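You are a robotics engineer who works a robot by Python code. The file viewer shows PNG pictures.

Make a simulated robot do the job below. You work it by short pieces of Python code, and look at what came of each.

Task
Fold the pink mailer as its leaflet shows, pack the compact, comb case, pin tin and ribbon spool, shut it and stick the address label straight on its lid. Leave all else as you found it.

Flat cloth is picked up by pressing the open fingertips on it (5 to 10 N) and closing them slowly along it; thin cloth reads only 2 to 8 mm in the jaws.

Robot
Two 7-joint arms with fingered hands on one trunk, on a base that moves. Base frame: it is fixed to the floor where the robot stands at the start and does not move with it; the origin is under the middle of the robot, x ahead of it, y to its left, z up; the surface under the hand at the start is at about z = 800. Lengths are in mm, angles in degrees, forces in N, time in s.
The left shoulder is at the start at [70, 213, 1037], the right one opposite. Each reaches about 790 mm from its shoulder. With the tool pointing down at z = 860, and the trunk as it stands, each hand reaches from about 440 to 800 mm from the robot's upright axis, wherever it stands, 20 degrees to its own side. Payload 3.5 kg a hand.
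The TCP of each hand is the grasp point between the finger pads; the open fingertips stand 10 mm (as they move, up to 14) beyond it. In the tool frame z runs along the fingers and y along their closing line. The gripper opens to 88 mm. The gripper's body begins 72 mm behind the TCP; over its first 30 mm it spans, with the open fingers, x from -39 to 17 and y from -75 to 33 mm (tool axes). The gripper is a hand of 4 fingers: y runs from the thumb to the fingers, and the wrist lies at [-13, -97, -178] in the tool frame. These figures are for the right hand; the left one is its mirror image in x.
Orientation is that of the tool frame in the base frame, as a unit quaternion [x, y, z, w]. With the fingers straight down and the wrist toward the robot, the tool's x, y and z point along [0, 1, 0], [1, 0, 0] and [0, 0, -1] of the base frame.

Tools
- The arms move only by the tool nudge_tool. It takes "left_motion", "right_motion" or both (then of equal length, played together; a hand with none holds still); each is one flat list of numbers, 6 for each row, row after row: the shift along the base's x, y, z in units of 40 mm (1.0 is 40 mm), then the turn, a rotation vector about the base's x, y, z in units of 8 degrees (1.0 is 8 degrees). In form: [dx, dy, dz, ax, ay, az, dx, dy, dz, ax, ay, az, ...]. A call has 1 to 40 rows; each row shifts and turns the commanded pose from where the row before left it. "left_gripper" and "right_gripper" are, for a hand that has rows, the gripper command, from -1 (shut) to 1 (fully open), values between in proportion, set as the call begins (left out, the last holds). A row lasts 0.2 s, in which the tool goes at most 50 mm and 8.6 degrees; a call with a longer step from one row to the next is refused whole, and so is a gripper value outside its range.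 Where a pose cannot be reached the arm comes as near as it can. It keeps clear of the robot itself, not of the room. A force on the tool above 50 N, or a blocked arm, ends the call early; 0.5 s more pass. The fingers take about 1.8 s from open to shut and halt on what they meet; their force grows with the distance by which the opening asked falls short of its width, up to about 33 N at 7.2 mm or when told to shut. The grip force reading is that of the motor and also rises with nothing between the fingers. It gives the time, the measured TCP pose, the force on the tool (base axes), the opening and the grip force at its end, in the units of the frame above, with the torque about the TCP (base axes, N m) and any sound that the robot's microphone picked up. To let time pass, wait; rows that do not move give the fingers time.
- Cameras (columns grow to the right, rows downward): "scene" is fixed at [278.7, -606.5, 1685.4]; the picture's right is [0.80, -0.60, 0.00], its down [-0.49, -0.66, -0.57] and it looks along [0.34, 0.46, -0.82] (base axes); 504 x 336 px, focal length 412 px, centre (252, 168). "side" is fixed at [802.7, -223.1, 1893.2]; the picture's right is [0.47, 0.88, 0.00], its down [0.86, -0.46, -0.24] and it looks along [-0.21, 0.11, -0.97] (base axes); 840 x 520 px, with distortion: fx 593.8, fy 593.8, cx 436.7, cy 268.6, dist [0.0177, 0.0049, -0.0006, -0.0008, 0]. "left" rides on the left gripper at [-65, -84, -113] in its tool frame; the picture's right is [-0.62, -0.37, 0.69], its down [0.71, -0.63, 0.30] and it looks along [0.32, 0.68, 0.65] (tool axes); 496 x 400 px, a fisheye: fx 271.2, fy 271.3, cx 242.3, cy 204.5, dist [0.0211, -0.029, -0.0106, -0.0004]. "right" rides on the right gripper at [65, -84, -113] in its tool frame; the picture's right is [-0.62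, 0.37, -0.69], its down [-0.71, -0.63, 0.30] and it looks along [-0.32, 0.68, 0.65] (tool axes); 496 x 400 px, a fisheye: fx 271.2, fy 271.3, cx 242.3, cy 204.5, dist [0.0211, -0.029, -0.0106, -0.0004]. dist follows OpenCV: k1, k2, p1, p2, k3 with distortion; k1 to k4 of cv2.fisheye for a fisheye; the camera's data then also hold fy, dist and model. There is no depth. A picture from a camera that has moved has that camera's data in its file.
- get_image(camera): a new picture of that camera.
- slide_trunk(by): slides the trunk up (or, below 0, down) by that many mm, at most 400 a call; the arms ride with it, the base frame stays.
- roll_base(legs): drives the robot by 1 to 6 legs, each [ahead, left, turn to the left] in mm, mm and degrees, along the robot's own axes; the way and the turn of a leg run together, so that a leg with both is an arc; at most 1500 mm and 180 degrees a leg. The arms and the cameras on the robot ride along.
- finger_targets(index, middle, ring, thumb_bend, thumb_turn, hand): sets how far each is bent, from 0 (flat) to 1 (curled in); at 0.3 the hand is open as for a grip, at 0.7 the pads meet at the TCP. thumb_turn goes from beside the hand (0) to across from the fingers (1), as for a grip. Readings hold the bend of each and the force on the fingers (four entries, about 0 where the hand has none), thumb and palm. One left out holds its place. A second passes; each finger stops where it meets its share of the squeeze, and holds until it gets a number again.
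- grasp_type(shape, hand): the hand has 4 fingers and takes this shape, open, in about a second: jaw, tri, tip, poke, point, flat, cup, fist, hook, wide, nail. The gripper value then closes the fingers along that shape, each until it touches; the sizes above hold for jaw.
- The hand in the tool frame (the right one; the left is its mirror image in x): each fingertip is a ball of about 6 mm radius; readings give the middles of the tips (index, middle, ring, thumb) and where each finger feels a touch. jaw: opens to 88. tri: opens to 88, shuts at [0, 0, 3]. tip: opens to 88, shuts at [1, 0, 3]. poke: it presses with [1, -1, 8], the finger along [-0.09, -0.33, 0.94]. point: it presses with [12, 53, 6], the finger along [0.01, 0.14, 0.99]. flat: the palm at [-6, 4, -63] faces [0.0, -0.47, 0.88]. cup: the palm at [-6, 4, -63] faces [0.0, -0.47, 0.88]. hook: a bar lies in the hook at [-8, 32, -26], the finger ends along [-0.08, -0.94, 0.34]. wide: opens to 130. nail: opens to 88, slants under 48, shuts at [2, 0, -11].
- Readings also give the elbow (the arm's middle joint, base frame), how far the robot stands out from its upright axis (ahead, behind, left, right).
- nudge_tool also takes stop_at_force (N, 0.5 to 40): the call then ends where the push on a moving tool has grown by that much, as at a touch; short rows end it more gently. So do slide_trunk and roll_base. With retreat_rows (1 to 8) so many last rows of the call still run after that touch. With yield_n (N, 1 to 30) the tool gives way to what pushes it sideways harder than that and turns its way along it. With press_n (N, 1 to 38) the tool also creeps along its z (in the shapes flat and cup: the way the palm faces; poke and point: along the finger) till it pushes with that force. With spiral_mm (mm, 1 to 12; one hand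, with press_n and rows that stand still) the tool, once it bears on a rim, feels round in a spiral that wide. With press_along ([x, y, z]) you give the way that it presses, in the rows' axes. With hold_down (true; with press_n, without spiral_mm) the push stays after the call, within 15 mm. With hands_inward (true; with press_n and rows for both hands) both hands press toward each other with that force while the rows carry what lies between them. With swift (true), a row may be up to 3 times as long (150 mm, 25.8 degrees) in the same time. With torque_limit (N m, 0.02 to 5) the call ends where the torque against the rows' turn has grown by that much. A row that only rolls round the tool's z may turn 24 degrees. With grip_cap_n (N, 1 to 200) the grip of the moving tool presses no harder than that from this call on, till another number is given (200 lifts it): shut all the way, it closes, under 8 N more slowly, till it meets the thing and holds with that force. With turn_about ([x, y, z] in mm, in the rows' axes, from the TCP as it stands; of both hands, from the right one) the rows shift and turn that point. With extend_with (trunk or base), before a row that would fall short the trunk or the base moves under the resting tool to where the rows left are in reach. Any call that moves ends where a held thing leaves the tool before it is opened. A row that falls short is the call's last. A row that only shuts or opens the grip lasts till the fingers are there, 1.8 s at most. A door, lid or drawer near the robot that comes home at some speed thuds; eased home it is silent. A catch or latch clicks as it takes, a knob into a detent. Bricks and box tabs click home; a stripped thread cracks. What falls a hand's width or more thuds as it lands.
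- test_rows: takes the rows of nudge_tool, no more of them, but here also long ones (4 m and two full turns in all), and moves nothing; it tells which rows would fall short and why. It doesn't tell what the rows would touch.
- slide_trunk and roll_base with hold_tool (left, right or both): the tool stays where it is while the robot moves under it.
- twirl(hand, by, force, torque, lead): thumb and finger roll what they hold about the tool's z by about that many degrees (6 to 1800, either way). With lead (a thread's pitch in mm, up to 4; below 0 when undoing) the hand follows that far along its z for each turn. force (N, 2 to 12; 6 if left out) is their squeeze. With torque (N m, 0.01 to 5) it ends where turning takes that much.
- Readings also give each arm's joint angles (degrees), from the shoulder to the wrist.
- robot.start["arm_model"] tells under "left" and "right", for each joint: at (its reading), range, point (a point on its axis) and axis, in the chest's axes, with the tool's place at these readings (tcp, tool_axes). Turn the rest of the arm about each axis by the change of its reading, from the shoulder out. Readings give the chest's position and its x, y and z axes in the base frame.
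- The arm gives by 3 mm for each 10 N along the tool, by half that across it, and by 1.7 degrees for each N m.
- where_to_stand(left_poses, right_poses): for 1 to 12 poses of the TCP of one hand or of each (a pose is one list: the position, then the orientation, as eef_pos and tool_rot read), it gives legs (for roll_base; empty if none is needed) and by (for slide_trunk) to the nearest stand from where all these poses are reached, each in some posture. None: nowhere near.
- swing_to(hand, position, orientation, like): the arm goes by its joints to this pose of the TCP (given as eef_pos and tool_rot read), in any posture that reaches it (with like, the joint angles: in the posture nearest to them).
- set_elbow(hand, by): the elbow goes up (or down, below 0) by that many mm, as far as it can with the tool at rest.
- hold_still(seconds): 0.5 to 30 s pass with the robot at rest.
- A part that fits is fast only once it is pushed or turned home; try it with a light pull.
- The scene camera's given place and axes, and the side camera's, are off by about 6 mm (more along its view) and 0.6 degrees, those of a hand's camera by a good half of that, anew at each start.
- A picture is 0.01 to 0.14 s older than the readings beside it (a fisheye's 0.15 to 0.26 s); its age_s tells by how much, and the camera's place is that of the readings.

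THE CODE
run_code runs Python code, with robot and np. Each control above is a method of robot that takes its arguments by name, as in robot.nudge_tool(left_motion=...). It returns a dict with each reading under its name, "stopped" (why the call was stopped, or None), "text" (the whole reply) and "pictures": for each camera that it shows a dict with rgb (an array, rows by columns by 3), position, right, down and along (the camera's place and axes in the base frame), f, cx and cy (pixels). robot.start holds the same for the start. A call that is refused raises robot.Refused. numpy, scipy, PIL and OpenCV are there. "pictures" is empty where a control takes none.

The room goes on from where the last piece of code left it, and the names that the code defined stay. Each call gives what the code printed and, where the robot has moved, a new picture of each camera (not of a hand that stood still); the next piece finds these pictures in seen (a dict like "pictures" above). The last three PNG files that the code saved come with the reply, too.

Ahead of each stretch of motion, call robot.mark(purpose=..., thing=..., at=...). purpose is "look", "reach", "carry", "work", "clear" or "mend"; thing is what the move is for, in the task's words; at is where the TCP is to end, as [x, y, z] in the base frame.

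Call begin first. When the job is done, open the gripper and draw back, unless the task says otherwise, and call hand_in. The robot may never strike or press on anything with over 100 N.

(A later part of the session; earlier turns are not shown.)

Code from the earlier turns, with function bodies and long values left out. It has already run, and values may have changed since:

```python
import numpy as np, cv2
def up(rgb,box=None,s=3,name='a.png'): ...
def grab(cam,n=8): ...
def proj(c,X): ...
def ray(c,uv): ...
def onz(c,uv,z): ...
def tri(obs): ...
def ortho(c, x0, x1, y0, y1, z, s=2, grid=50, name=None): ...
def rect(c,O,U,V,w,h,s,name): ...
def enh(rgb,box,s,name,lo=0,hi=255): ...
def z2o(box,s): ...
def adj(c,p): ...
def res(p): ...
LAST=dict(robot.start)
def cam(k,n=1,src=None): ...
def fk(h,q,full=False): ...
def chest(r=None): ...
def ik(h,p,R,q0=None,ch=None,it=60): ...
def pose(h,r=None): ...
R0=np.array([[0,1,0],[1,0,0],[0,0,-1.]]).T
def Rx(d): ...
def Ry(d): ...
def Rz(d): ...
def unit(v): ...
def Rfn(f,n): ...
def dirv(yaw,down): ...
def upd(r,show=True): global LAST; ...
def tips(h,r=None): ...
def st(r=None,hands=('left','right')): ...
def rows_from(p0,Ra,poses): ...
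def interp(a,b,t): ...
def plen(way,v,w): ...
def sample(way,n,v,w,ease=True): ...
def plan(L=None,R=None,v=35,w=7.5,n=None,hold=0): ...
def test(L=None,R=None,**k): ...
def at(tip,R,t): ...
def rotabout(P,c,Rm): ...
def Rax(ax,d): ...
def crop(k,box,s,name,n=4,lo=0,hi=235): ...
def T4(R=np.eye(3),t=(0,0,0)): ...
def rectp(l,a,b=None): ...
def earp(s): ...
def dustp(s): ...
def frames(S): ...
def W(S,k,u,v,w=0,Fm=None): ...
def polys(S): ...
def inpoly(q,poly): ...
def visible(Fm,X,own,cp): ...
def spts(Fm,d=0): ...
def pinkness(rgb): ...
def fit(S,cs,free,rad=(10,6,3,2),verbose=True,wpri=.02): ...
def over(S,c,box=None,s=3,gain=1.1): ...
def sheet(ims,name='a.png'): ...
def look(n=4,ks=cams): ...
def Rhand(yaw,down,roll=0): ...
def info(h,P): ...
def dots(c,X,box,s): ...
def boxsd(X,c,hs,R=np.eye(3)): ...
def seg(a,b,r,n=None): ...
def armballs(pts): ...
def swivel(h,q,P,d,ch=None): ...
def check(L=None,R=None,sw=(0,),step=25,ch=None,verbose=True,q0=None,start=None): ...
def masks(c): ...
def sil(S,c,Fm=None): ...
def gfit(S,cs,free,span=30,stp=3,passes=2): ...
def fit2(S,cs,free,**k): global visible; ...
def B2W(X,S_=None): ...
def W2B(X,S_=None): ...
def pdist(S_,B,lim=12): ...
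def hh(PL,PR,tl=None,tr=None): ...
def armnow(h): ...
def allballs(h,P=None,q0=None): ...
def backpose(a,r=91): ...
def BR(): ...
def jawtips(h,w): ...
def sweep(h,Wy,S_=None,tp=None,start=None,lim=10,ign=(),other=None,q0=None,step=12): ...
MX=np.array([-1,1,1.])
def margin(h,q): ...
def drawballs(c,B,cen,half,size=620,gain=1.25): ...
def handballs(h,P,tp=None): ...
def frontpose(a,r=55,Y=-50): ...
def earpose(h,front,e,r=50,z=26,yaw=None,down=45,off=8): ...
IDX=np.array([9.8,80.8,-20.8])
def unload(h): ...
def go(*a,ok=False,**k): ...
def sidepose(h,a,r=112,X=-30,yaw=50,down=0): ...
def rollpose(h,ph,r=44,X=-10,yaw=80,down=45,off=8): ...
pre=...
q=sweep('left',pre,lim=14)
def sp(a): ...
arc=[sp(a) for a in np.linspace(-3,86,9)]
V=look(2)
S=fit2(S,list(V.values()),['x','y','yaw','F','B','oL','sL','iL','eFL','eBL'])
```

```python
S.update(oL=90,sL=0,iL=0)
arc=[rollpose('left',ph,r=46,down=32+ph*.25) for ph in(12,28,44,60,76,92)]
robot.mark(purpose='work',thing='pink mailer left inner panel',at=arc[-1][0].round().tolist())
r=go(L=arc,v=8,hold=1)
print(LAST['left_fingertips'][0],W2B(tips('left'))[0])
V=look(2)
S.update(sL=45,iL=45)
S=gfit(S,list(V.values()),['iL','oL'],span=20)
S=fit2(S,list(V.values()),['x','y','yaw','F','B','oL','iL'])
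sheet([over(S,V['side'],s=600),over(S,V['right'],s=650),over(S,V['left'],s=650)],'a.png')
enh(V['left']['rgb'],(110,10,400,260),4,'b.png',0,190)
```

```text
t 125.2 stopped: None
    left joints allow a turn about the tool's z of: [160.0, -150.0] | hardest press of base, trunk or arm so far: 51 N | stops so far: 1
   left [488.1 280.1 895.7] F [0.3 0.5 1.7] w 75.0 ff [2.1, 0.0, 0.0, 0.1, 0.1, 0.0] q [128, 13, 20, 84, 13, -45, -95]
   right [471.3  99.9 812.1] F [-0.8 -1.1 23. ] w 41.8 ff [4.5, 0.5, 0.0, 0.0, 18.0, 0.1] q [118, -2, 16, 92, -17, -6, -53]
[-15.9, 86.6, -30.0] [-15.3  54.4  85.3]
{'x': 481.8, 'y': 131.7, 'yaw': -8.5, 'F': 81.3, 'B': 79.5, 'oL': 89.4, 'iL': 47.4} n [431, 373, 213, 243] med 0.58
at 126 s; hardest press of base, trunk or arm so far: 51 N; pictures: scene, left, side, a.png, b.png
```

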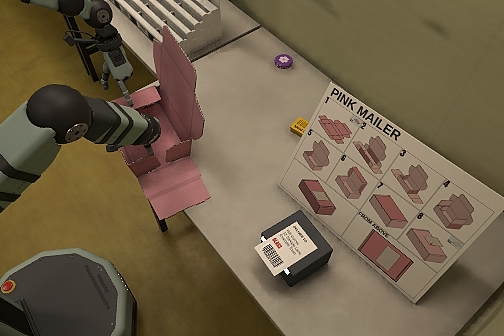

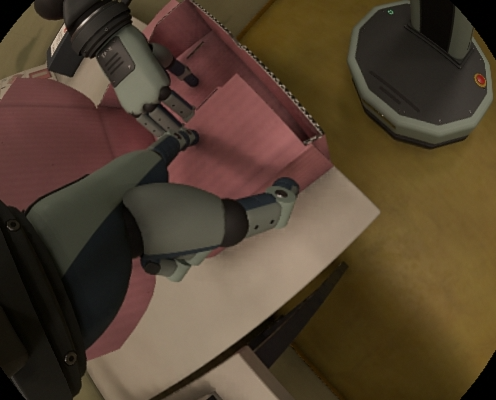

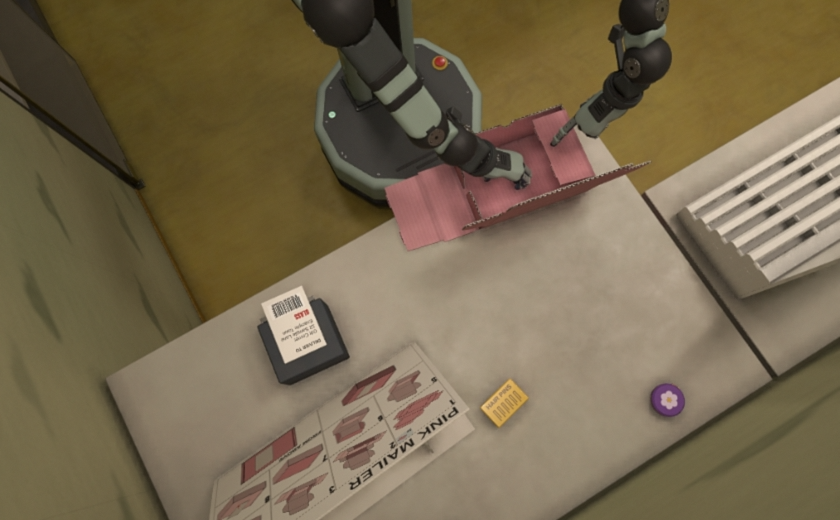

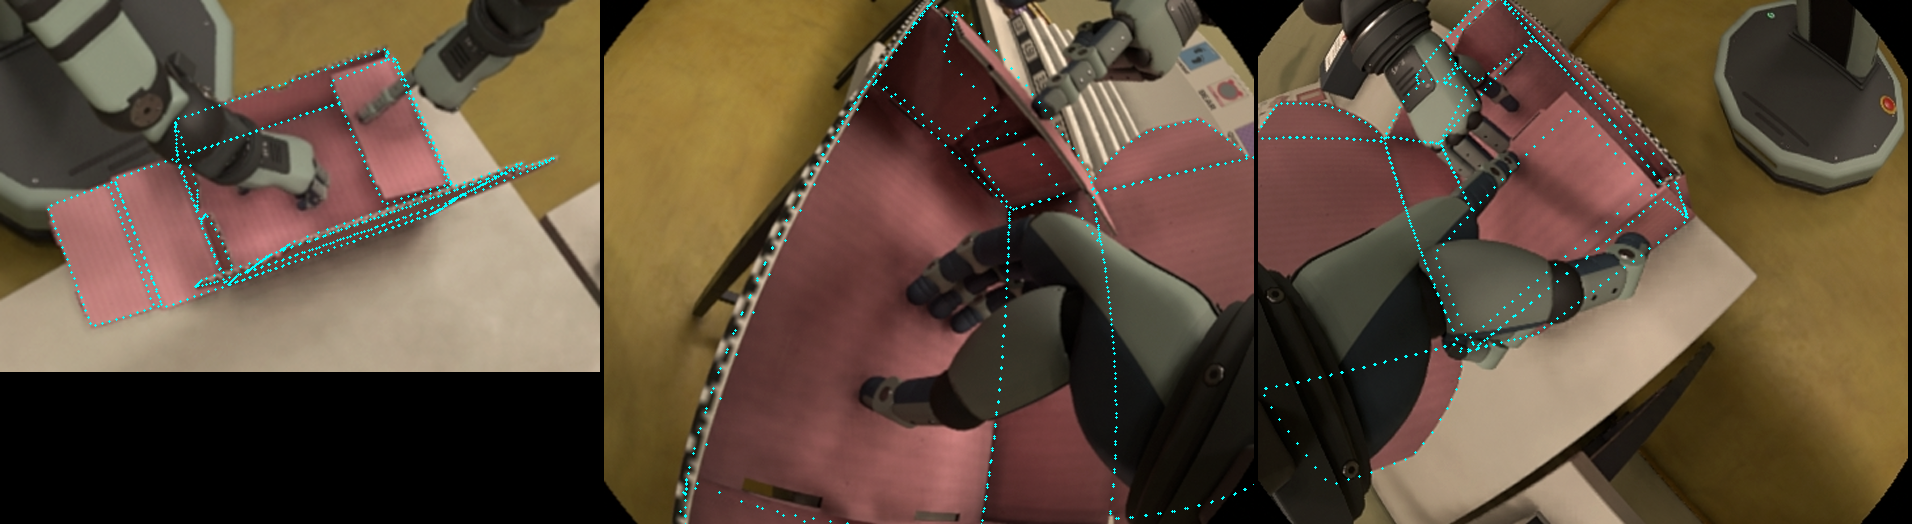

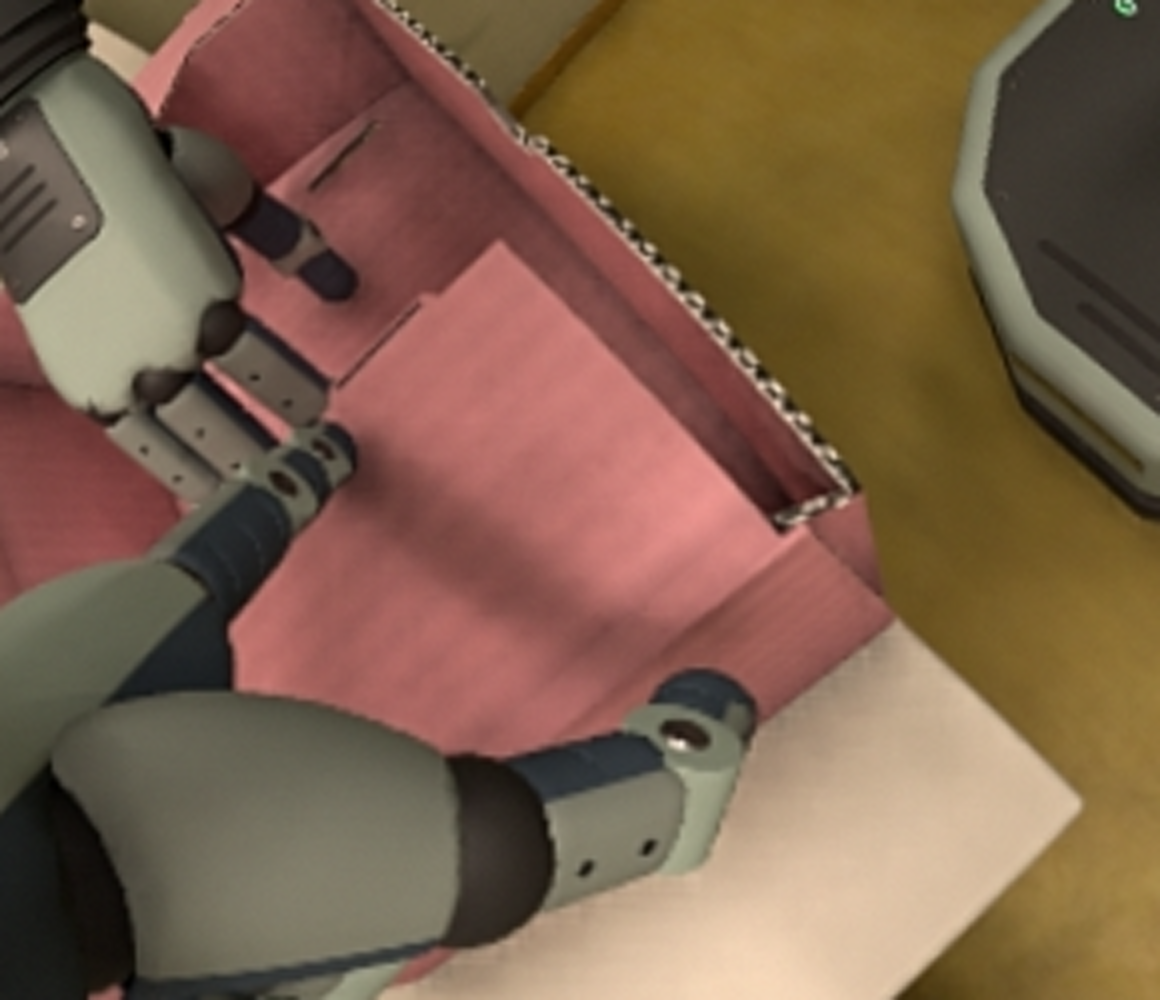

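```python
for s0 in ((80,2),(41,41),(2,80)):
    S_=fit2({**S,'sL':s0[0],'iL':s0[1],'oL':90},[V['left'],V['right'],V['side']],['oL','sL','iL'])
rel=[rollpose('left',ph,r=46,down=32+ph*.25) for ph in(60,30)]+[at(B2W([-10,135,118]),BR()@Rhand(-80,38),IDX*MX),at(B2W([-10,178,116]),BR()@Rhand(-84,34),IDX*MX),at(B2W([-8,200,125]),BR()@Rhand(-88,22),IDX*MX)]
check(L=rel)
robot.mark(purpose='clear',thing='pink mailer left inner panel',at=rel[-1][0].round().tolist())
```

```text
{'oL': 91.3, 'sL': 85.4, 'iL': -8.2} n [216, 278, 406] med 0.74
{'oL': 91.2, 'sL': 52.1, 'iL': 26.0} n [217, 282, 436] med 0.5
{'oL': 95.1, 'sL': -3.5, 'iL': 80.6} n [206, 254, 395] med 0.75
left ik err [0.1 0.  0.9] q [102, 36, 34, 42, -6, -85, -109] clear {}
at 126 s; hardest press of base, trunk or arm so far: 51 N; pictures: none, as the robot has not moved
```

```python
def Rjaw(h,beta,yaw=90):
    sy=1 if h=='left' else -1;return BR()@Rz(-sy*yaw)@Ry(-beta)@R0
rel=rel[:4]+[(B2W([-8,264,96]),Rjaw('left',16,86))]
check(L=rel);print(W2B(rel[-1][0]+rel[-1][1]@(IDX*MX)))
r=go(L=rel,v=14)
V=look(2)
S.update(oL=55,sL=25,iL=15)
S=gfit(S,list(V.values()),['oL','sL'],span=25)
S=fit2(S,list(V.values()),['x','y','yaw','F','B','oL','sL','eFL','eBL'])
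print(W2B(W(S,'iL',65,0)),pdist(S,handballs('left',pose('left'),jawtips('left',88)),25))
sheet([over(S,V['side'],s=600),over(S,V['right'],s=650),over(S,V['left'],s=650)],'a.png')
robot.mark(purpose='reach',thing='pink mailer left inner panel',at=B2W([-8,200,95]).round().tolist())
r=upd(robot.grasp_type(shape='jaw',hand='left'))
```

```text
left ik err [0.  0.  0.9] q [101, 40, 39, 47, -7, -84, -107] clear {}
[-12.8 191.6 138.3]
t 129.0 stopped: None
    left joints allow a turn about the tool's z of: [20.0, -200.0] | hardest press of base, trunk or arm so far: 51 N | stops so far: 1
   left [512.7 398.7 898.2] F [ 0.1 -0.3  0.2] w 69.1 ff [0.0, 0.0, 0.1, 0.1, 0.0, 0.0] q [102, 40, 38, 47, -8, -84, -106]
   right [471.4 100.1 812.1] F [-0.2 -1.7 22.3] w 41.6 ff [4.7, 0.4, 0.1, 0.0, 17.4, 0.0] q [118, -2, 16, 92, -17, -6, -53]
{'x': 482.2, 'y': 132.5, 'yaw': -8.4, 'F': 81.7, 'B': 79.8, 'oL': 65.4, 'sL': 30.0, 'eFL': 95.8, 'eBL': 93.5} n [430, 434, 175, 231] med 0.49
[  0.  118.4 129.8] {}
t 129.9 stopped: None
    hardest press of base, trunk or arm so far: 51 N | stops so far: 1
   left [513.2 398.4 898.1] F [ 0.2 -0.3 -0.1] w 80.0 ff [0.0, 0.0, 0.1, 0.0, 0.0, 0.0] q [102, 40, 38, 47, -8, -84, -106]
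   right [471.4 100.2 812.1] F [-0.5 -2.  21.8] w 41.6 ff [5.0, 0.5, 0.0, 0.0, 17.4, 0.0] q [118, -2, 16, 92, -17, -6, -53]
at 130 s; hardest press of base, trunk or arm so far: 51 N; pictures: scene, left, side, a.png
```

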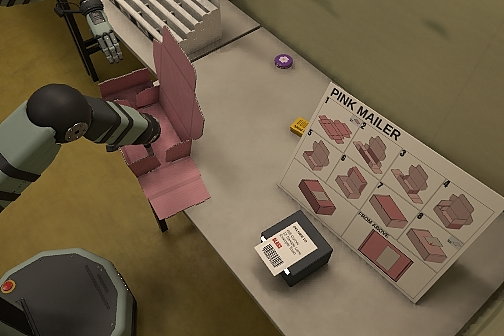

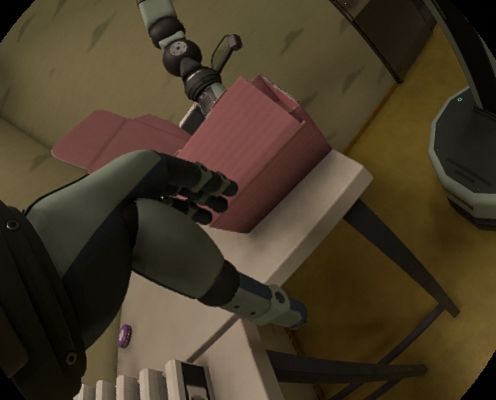

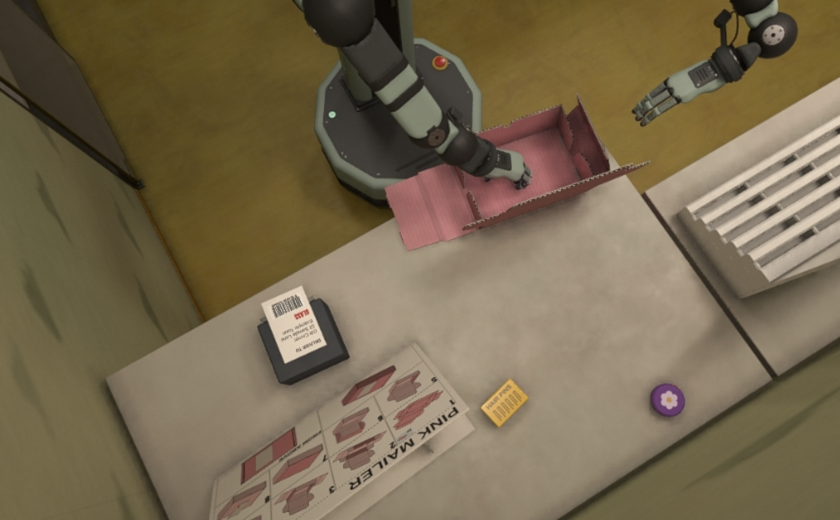

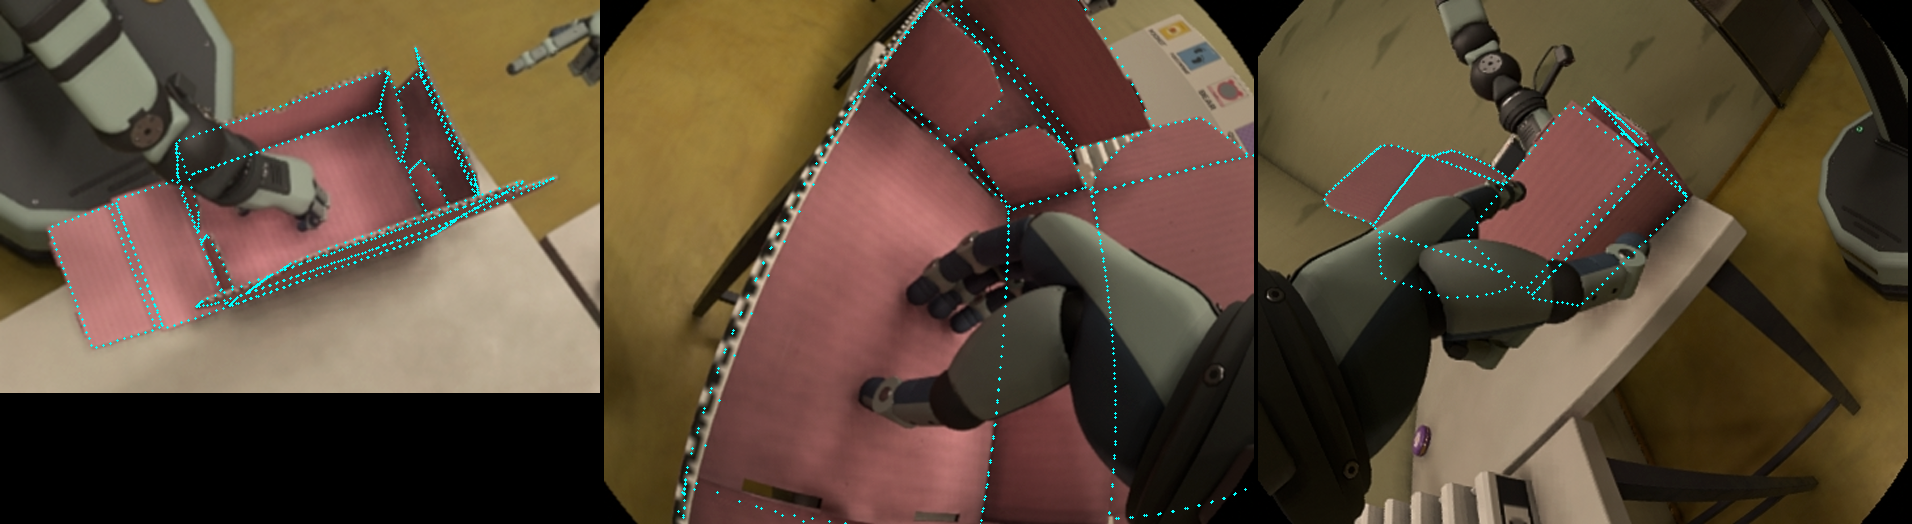

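```python
S.update(x=482,y=132.2,yaw=-8.4,eFL=94,eBL=93)
def jawpose(h,F,beta,w,X=-8,yaw=90):
    sy=1 if h=='left' else -1;R=Rjaw(h,beta,yaw)
    return (B2W([X,sy*F[0],F[1]])-R@np.array([0,w/2+5.7,3.]),R)
def Fpt(ph,r=42,off=8):
    p_=np.radians(ph);return (108-r*np.sin(p_)+off*np.cos(p_),69+r*np.cos(p_)+off*np.sin(p_)-2*np.clip((ph-90)/90,0,1))
def rollA(h): return [jawpose(h,(160,112),17,50,yaw=87),jawpose(h,(132,110),17,50,yaw=89),jawpose(h,(105,111),18,50)]+[jawpose(h,Fpt(ph),18,50) for ph in(40,55,70,85,100,112,122)]
wl=rollA('left');tl=jawtips('left',50)
for P,ph in zip(wl[3:],(40,55,70,85,100,112,122)):
    print(ph,pdist({**S,'oL':90,'sL':ph*.6,'iL':ph*.4},allballs('left',P)[57:],10),pdist({**S,'oL':90,'sL':ph*.6,'iL':ph*.4},handballs('left',P,tl),10),hh(P,pose('right'),tl))
check(L=wl)
```

```text
40 {} {'iL': (-6, 29, [39, 13, -2])} 92
55 {} {'iL': (-5, 29, [40, 13, -3])} 82
70 {} {'oL': (9, 56, [72, 8, -17]), 'sL': (9, 56, [-7, 8, -16]), 'iL': (-4, 29, [41, 13, -4])} 72
85 {} {'oL': (4, 56, [62, 8, -12]), 'sL': (6, 56, [-13, 8, -4]), 'iL': (-4, 29, [41, 13, -4])} 65
100 {} {'eFL': (10, 56, [71, 41, -18]), 'oL': (3, 56, [51, 8, -11]), 'sL': (7, 54, [-13, 9, -10]), 'iL': (-3, 29, [41, 13, -5])} 58
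112 {} {'oL': (3, 56, [41, 8, -11]), 'iL': (-3, 29, [41, 13, -5])} 55
122 {} {'oL': (5, 56, [34, 8, -13]), 'iL': (-3, 29, [41, 13, -5])} 55
left ik err [0.  0.  0.1] q [101, 32, 40, 69, -9, -59, -103] clear {('hand', 'table'): (25, 1.0)}
at 130 s; hardest press of base, trunk or arm so far: 51 N; pictures: none, as the robot has not moved
```

```python
robot.mark(purpose='work',thing='pink mailer left inner panel',at=wl[-1][0].round().tolist())
r=go(L=wl[:6],v=13,lg=50)
r=go(L=wl[6:],v=5,stop_at_force=12)
print(LAST['left_fingertips'],W2B(tips('left')))
V=look(2)
S.update(oL=88,sL=72,iL=52)
S=gfit(S,list(V.values()),['iL','oL'],span=15)
S=fit2(S,list(V.values()),['x','y','yaw','F','B','oL','sL','iL'])
sheet([over(S,V['side'],s=600),over(S,V['right'],s=650),over(S,V['left'],s=650)],'a.png')
```

```text
t 133.6 stopped: None
    left joints allow a turn about the tool's z of: [140.0, -210.0] | hardest press of base, trunk or arm so far: 51 N | stops so far: 1
   left [489.9 231.7 889.3] F [0.4 1.8 0.9] w 50.0 ff [0.3, 1.4, 0.0, 0.0, 0.0, 0.1] q [106, 35, 42, 73, -3, -60, -104]
   right [471.4 100.2 812.1] F [-0.1 -2.3 23.4] w 41.6 ff [5.1, 0.4, 0.0, 0.0, 17.4, 0.0] q [118, -2, 16, 92, -17, -6, -53]
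t 135.8 stopped: None
    left joints allow a turn about the tool's z of: [140.0, -210.0] | hardest press of base, trunk or arm so far: 51 N | stops so far: 1
   left [487.  229.9 851.5] F [-1.  -0.4  4.8] w 50.6 ff [1.6, 2.3, 0.1, 0.1, 0.0, 0.1] q [101, 33, 42, 70, -6, -59, -106]
   right [471.3 100.  812.1] F [ 0.2 -0.9 22. ] w 41.6 ff [4.5, 0.2, 0.0, 0.0, 17.6, 0.0] q [118, -2, 16, 92, -17, -6, -53]
[[-5.2, 30.7, 3.0], [8.6, 31.4, 3.8], [21.8, 31.2, 0.5], [-0.4, -30.9, 3.3]] [[-14.5  67.3  54.3]
 [ -0.7  66.4  53.7]
 [ 12.5  67.6  56.7]
 [ -9.8 125.7  34.7]]
{'x': 482.4, 'y': 133.2, 'yaw': -8.6, 'F': 81.7, 'B': 81.0, 'oL': 90.1, 'sL': 47.1, 'iL': 78.0} n [401, 382, 292, 175] med 0.5
at 136 s; hardest press of base, trunk or arm so far: 51 N; pictures: scene, left, side, a.png
```

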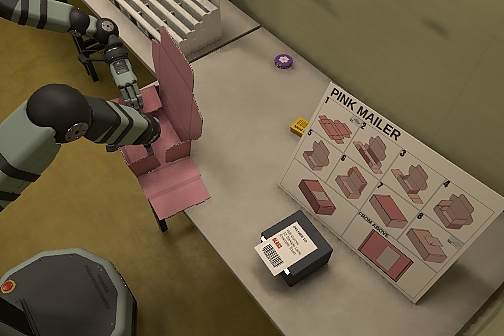

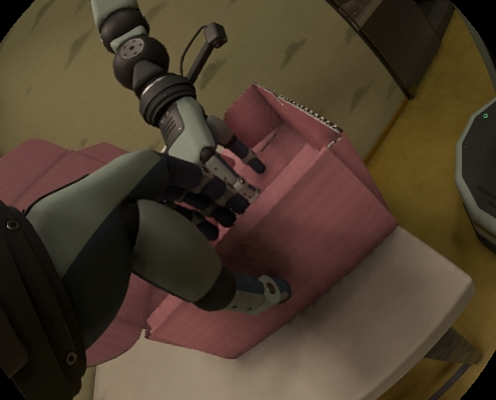

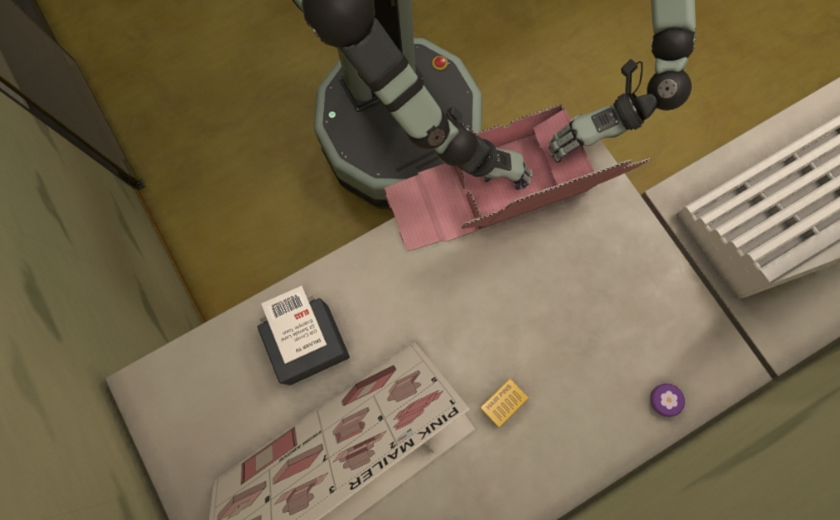

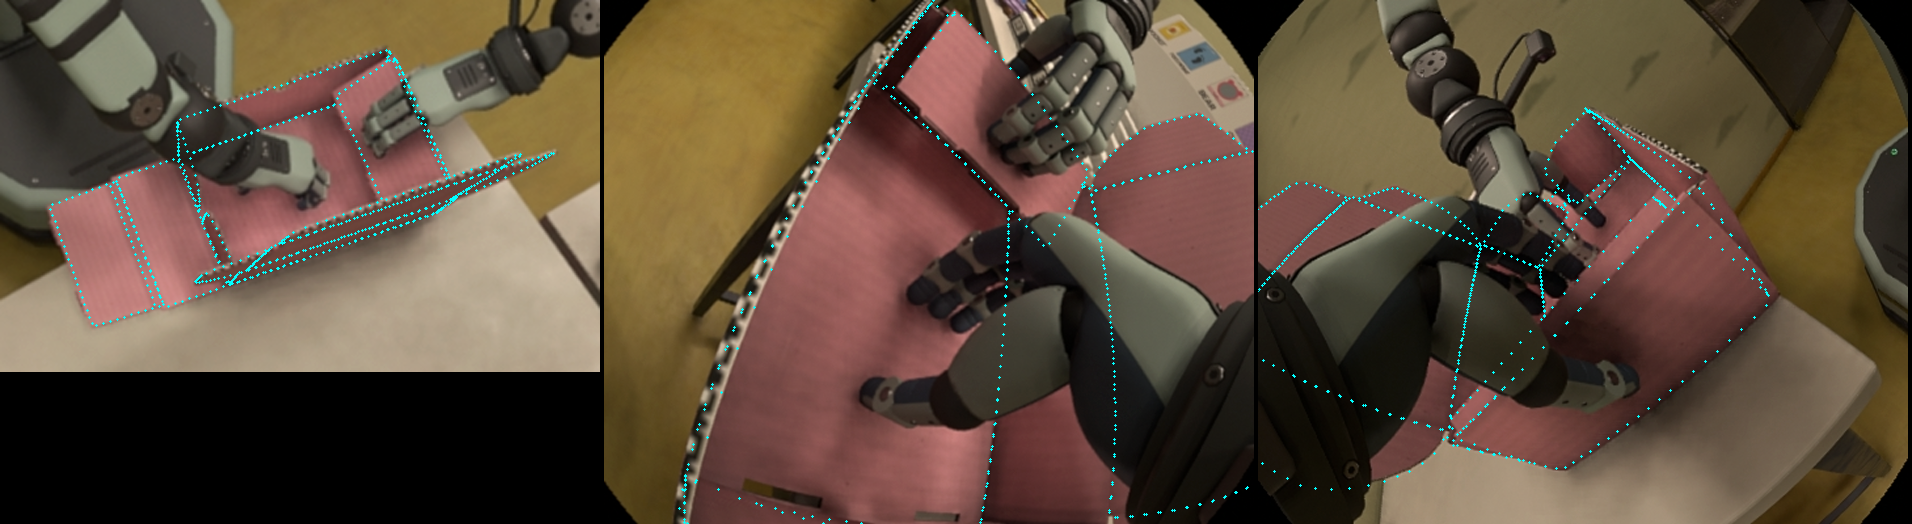

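```python
S.update(x=482.2,y=132.8,yaw=-8.5)
robot.mark(purpose='work',thing='pink mailer left inner panel',at=B2W([-8,111,28]).round().tolist())
r=go(L=[jawpose('left',(69,45),15,44),jawpose('left',(74,39),12,38)],n=3,lg=38,grip_cap_n=14)
r=go(L=[jawpose('left',(85,30),6,26)],n=3,lg=26)
print(W2B(tips('left')))
V=look(2)
S.update(sL=75,iL=85)
S=fit2(S,list(V.values()),['x','y','yaw','F','B','oL','sL','iL'])
enh(V['right']['rgb'],(170,0,430,200),4,'a.png',0,190)
```

```text
t 136.8 stopped: None
    left joints allow a turn about the tool's z of: [140.0, -340.0] | hardest press of base, trunk or arm so far: 51 N | stops so far: 1
   left [489.6 230.6 843.8] F [-0.6 -0.9 10.5] w 46.3 ff [4.9, 3.5, 1.8, 0.0, 2.1, 0.1] q [104, 30, 38, 72, -4, -56, -107]
   right [471.   99.8 812.1] F [-0.4 -1.9 22.1] w 41.6 ff [4.8, 0.1, 0.0, 0.0, 17.4, 0.0] q [118, -2, 16, 92, -17, -6, -53]
t 137.9 stopped: None
    left joints allow a turn about the tool's z of: [150.0, -200.0] | hardest press of base, trunk or arm so far: 51 N | stops so far: 1
   left [489.  232.2 841.7] F [-2.5 -4.1 22.6] w 45.6 ff [9.9, 7.1, 3.8, 0.0, 1.2, 0.1] q [107, 27, 35, 73, -1, -53, -107]
   right [469.9 100.5 813.1] F [-0.2 -1.5 21.5] w 41.6 ff [4.5, 0.0, 0.0, 0.1, 17.1, 0.1] q [118, -2, 16, 92, -17, -6, -53]
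[[-14.9  66.8  38.7]
 [  1.1  66.2  38.9]
 [ 15.1  69.   42. ]
 [ -7.7 124.4  33.1]]
{'x': 481.9, 'y': 134.4, 'yaw': -8.6, 'F': 81.3, 'B': 81.1, 'oL': 90.6, 'sL': 36.1, 'iL': 98.3} n [386, 365, 287, 175] med 0.49
at 138 s; hardest press of base, trunk or arm so far: 51 N; pictures: scene, left, side, a.png
```

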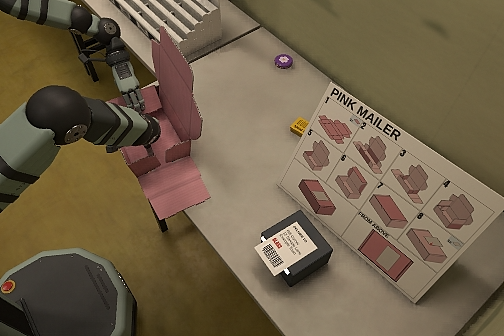

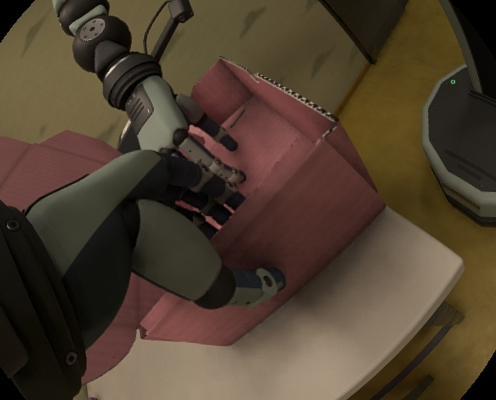

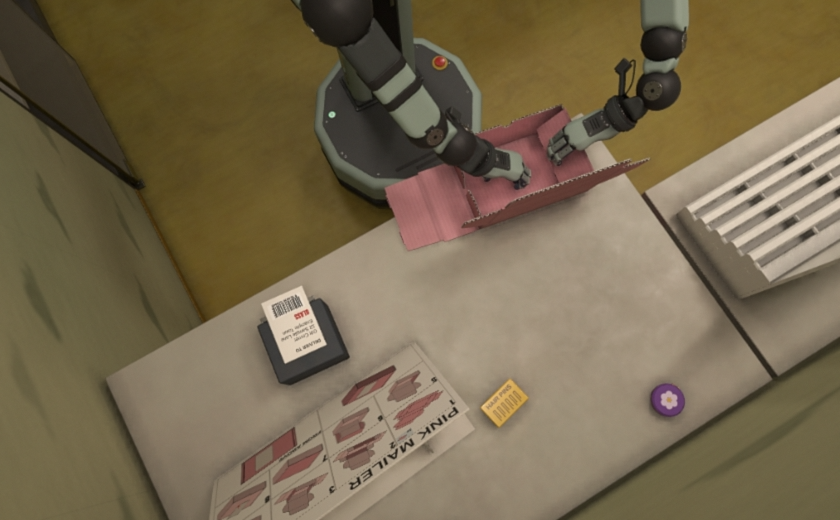

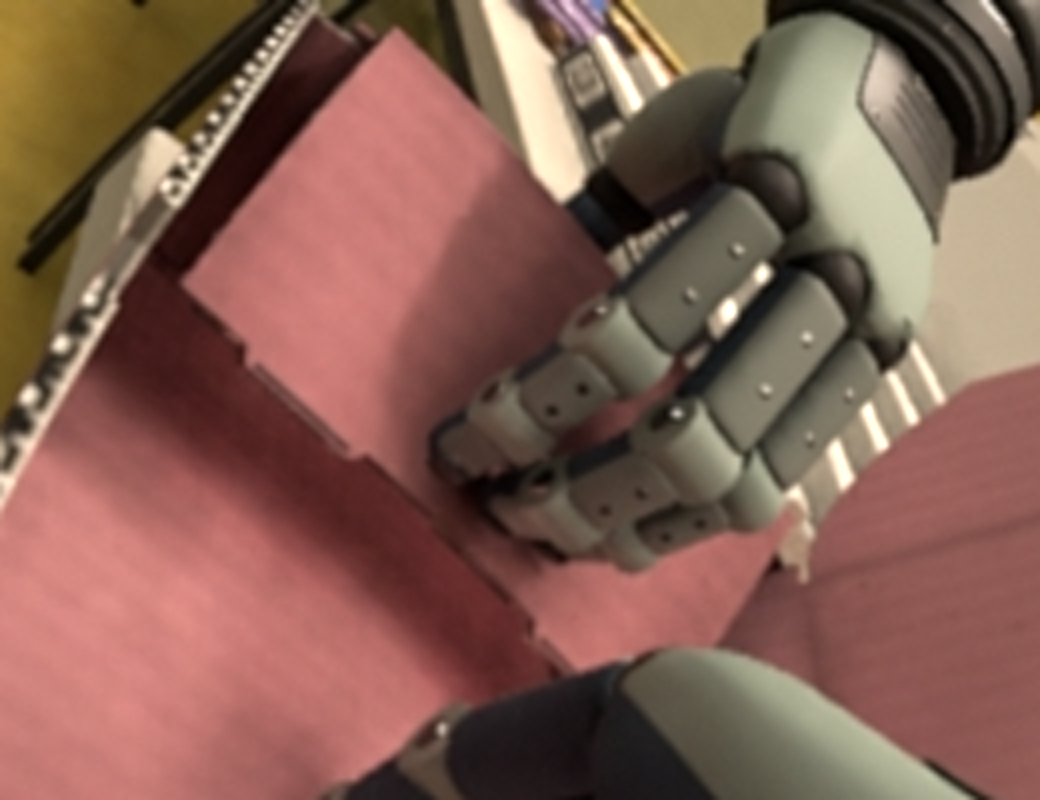

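```python
V=look(6)
enh(V['left']['rgb'],(200,60,400,220),7,'a.png',0,170)
enh(V['right']['rgb'],(200,0,330,100),9,'b.png',0,170)
ims=[over({**S,'sL':a_,'iL':b_},V['left'],box=(110,50,400,360),s=2.1,gain=1.5) for a_,b_ in((36,98),(66,69),(92,44))]
sheet(ims,'c.png')
```

```text
at 138 s; hardest press of base, trunk or arm so far: 51 N; pictures: a.png, b.png, c.png
```

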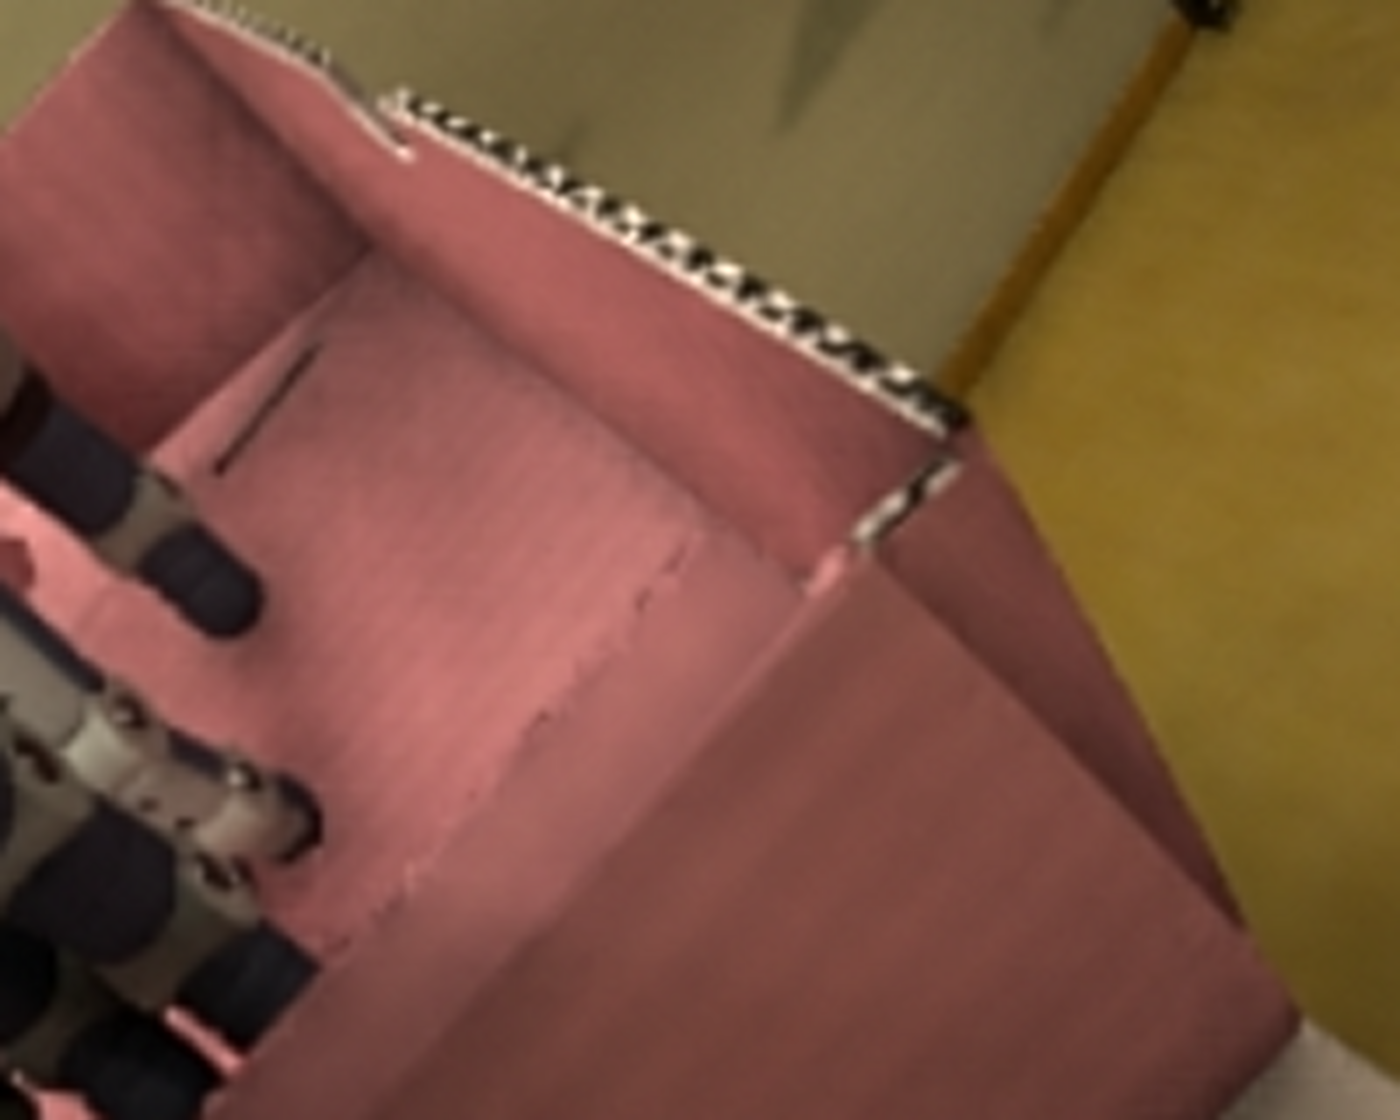

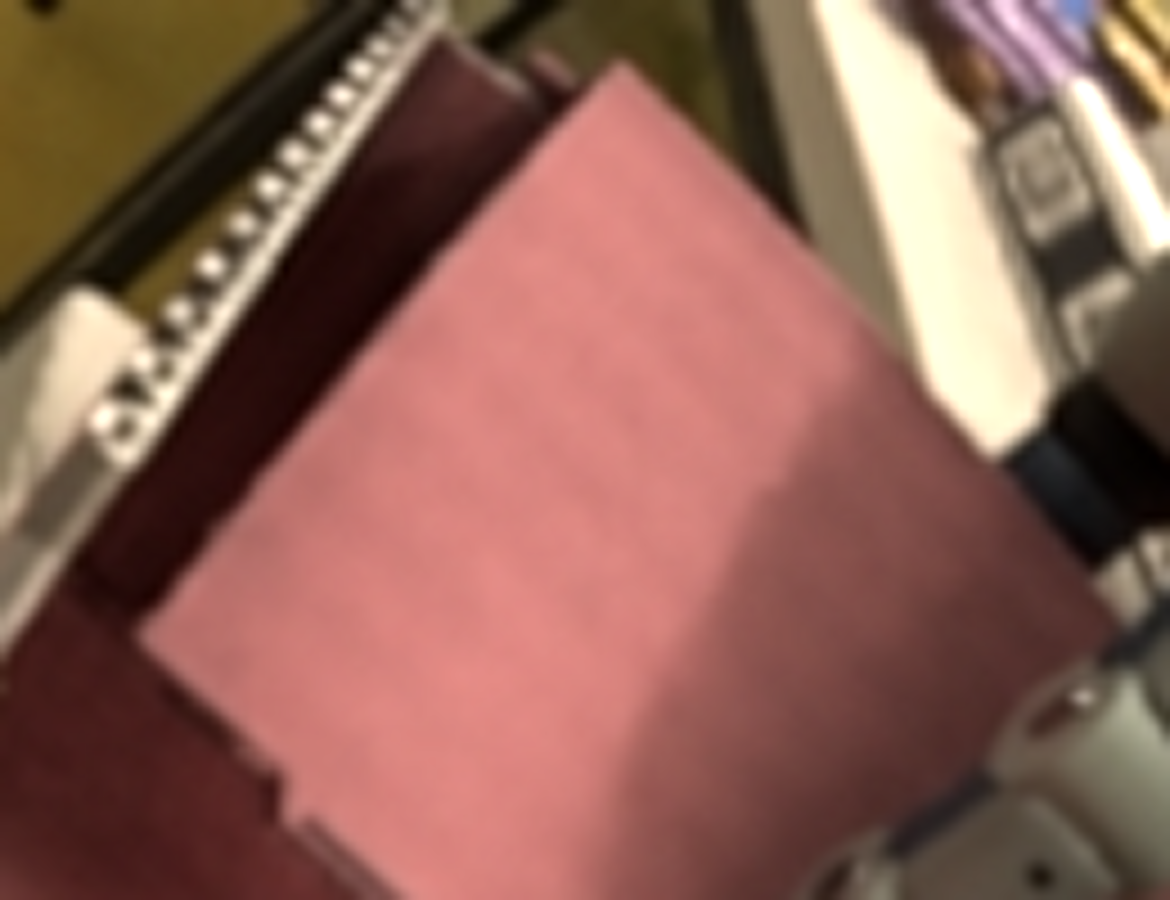

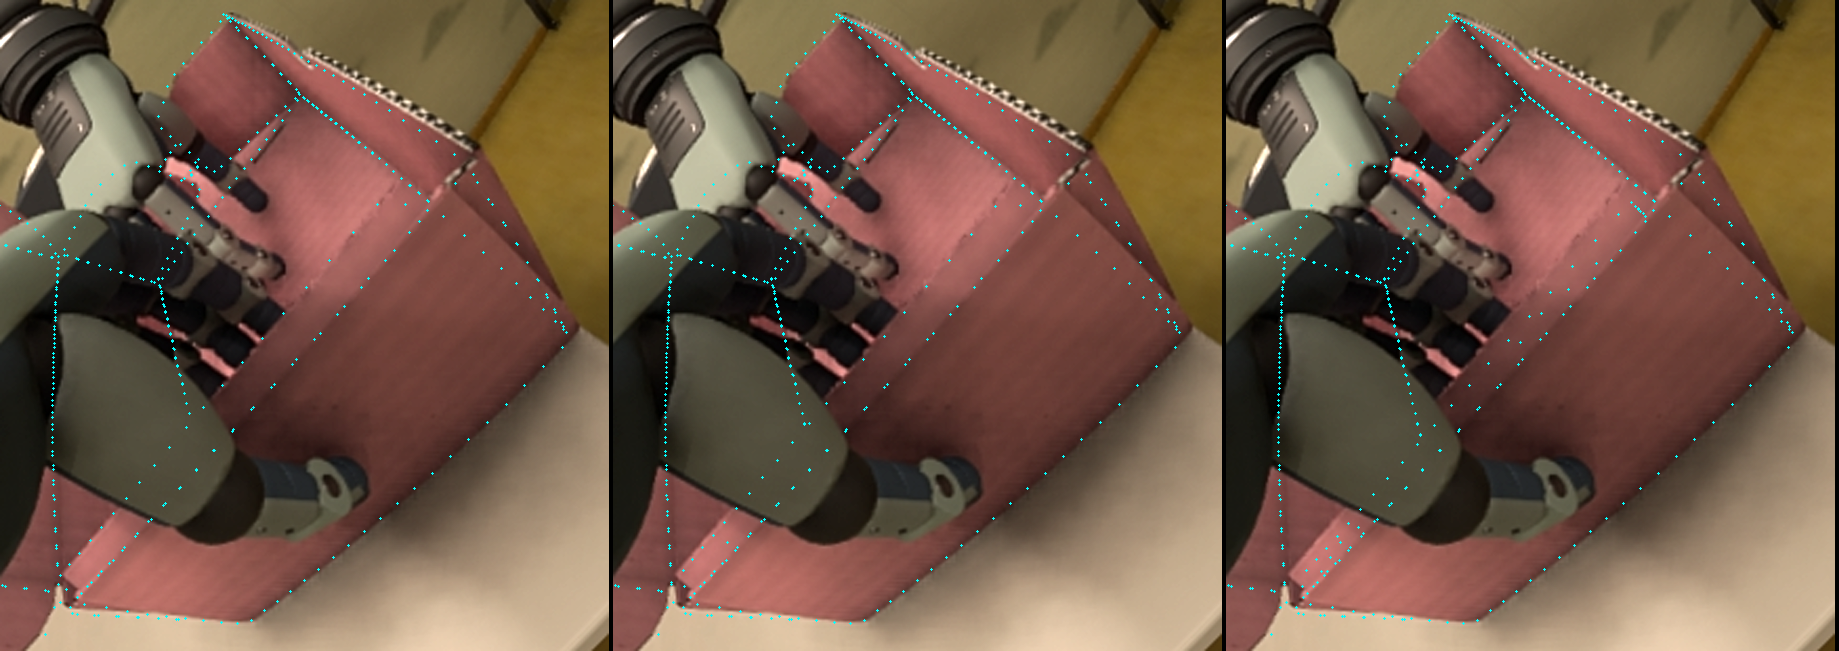

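```python
S.update(x=482,y=133.5,yaw=-8.5)
robot.mark(purpose='mend',thing='pink mailer left inner panel (ease off)',at=jawpose('left',(75,112),10,50)[0].round().tolist())
u=unload('left')
wl=[jawpose('left',(66,56),15,50),jawpose('left',(66,80),16,50),jawpose('left',(78,108),14,50),jawpose('left',(80,135),8,50,yaw=80)]
r=go(L=[(a_+u*min(1,(i+1)/1),b_) for i,(a_,b_) in enumerate(wl)],v=12,lg=52)
print(W2B(tips('left')))
V=look(2)
S.update(oL=68,sL=25,iL=65)
S=gfit(S,list(V.values()),['oL','iL'],span=25)
S=fit2(S,list(V.values()),['x','y','yaw','F','B','oL','sL','iL'])
print(W2B(W(S,'iL',65,0)))
sheet([over(S,V['side'],s=600),over(S,V['right'],s=650),over(S,V['left'],s=650)],'a.png')
enh(V['right']['rgb'],(170,0,430,200),4,'b.png',0,150)
```

```text
t 140.5 stopped: None
    left joints allow a turn about the tool's z of: [150.0, -190.0] | hardest press of base, trunk or arm so far: 51 N | stops so far: 1
   left [484.4 250.8 935.5] F [ 0.4 -0.3  0.3] w 51.1 ff [0.1, 0.1, 0.0, 0.0, 0.0, 0.0] q [124, 34, 34, 85, 5, -50, -96]
   right [470.  101.2 813.3] F [-1.6 -1.3 22.9] w 41.7 ff [5.2, 0.3, 0.0, 0.0, 17.8, 0.0] q [118, -2, 16, 92, -17, -6, -53]
[[-15.5  83.2 132.2]
 [ -0.7  85.9 131.9]
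 [ 13.6  89.4 134. ]
 [-20.8 147.7 125.9]]
{'x': 483.1, 'y': 133.1, 'yaw': -8.4, 'F': 80.1, 'B': 81.4, 'oL': 66.5, 'sL': 52.2, 'iL': 44.0} n [385, 454, 297, 318] med 0.5
[-0.  74.8 87.8]
at 140 s; hardest press of base, trunk or arm so far: 51 N; pictures: scene, left, side, a.png, b.png
```

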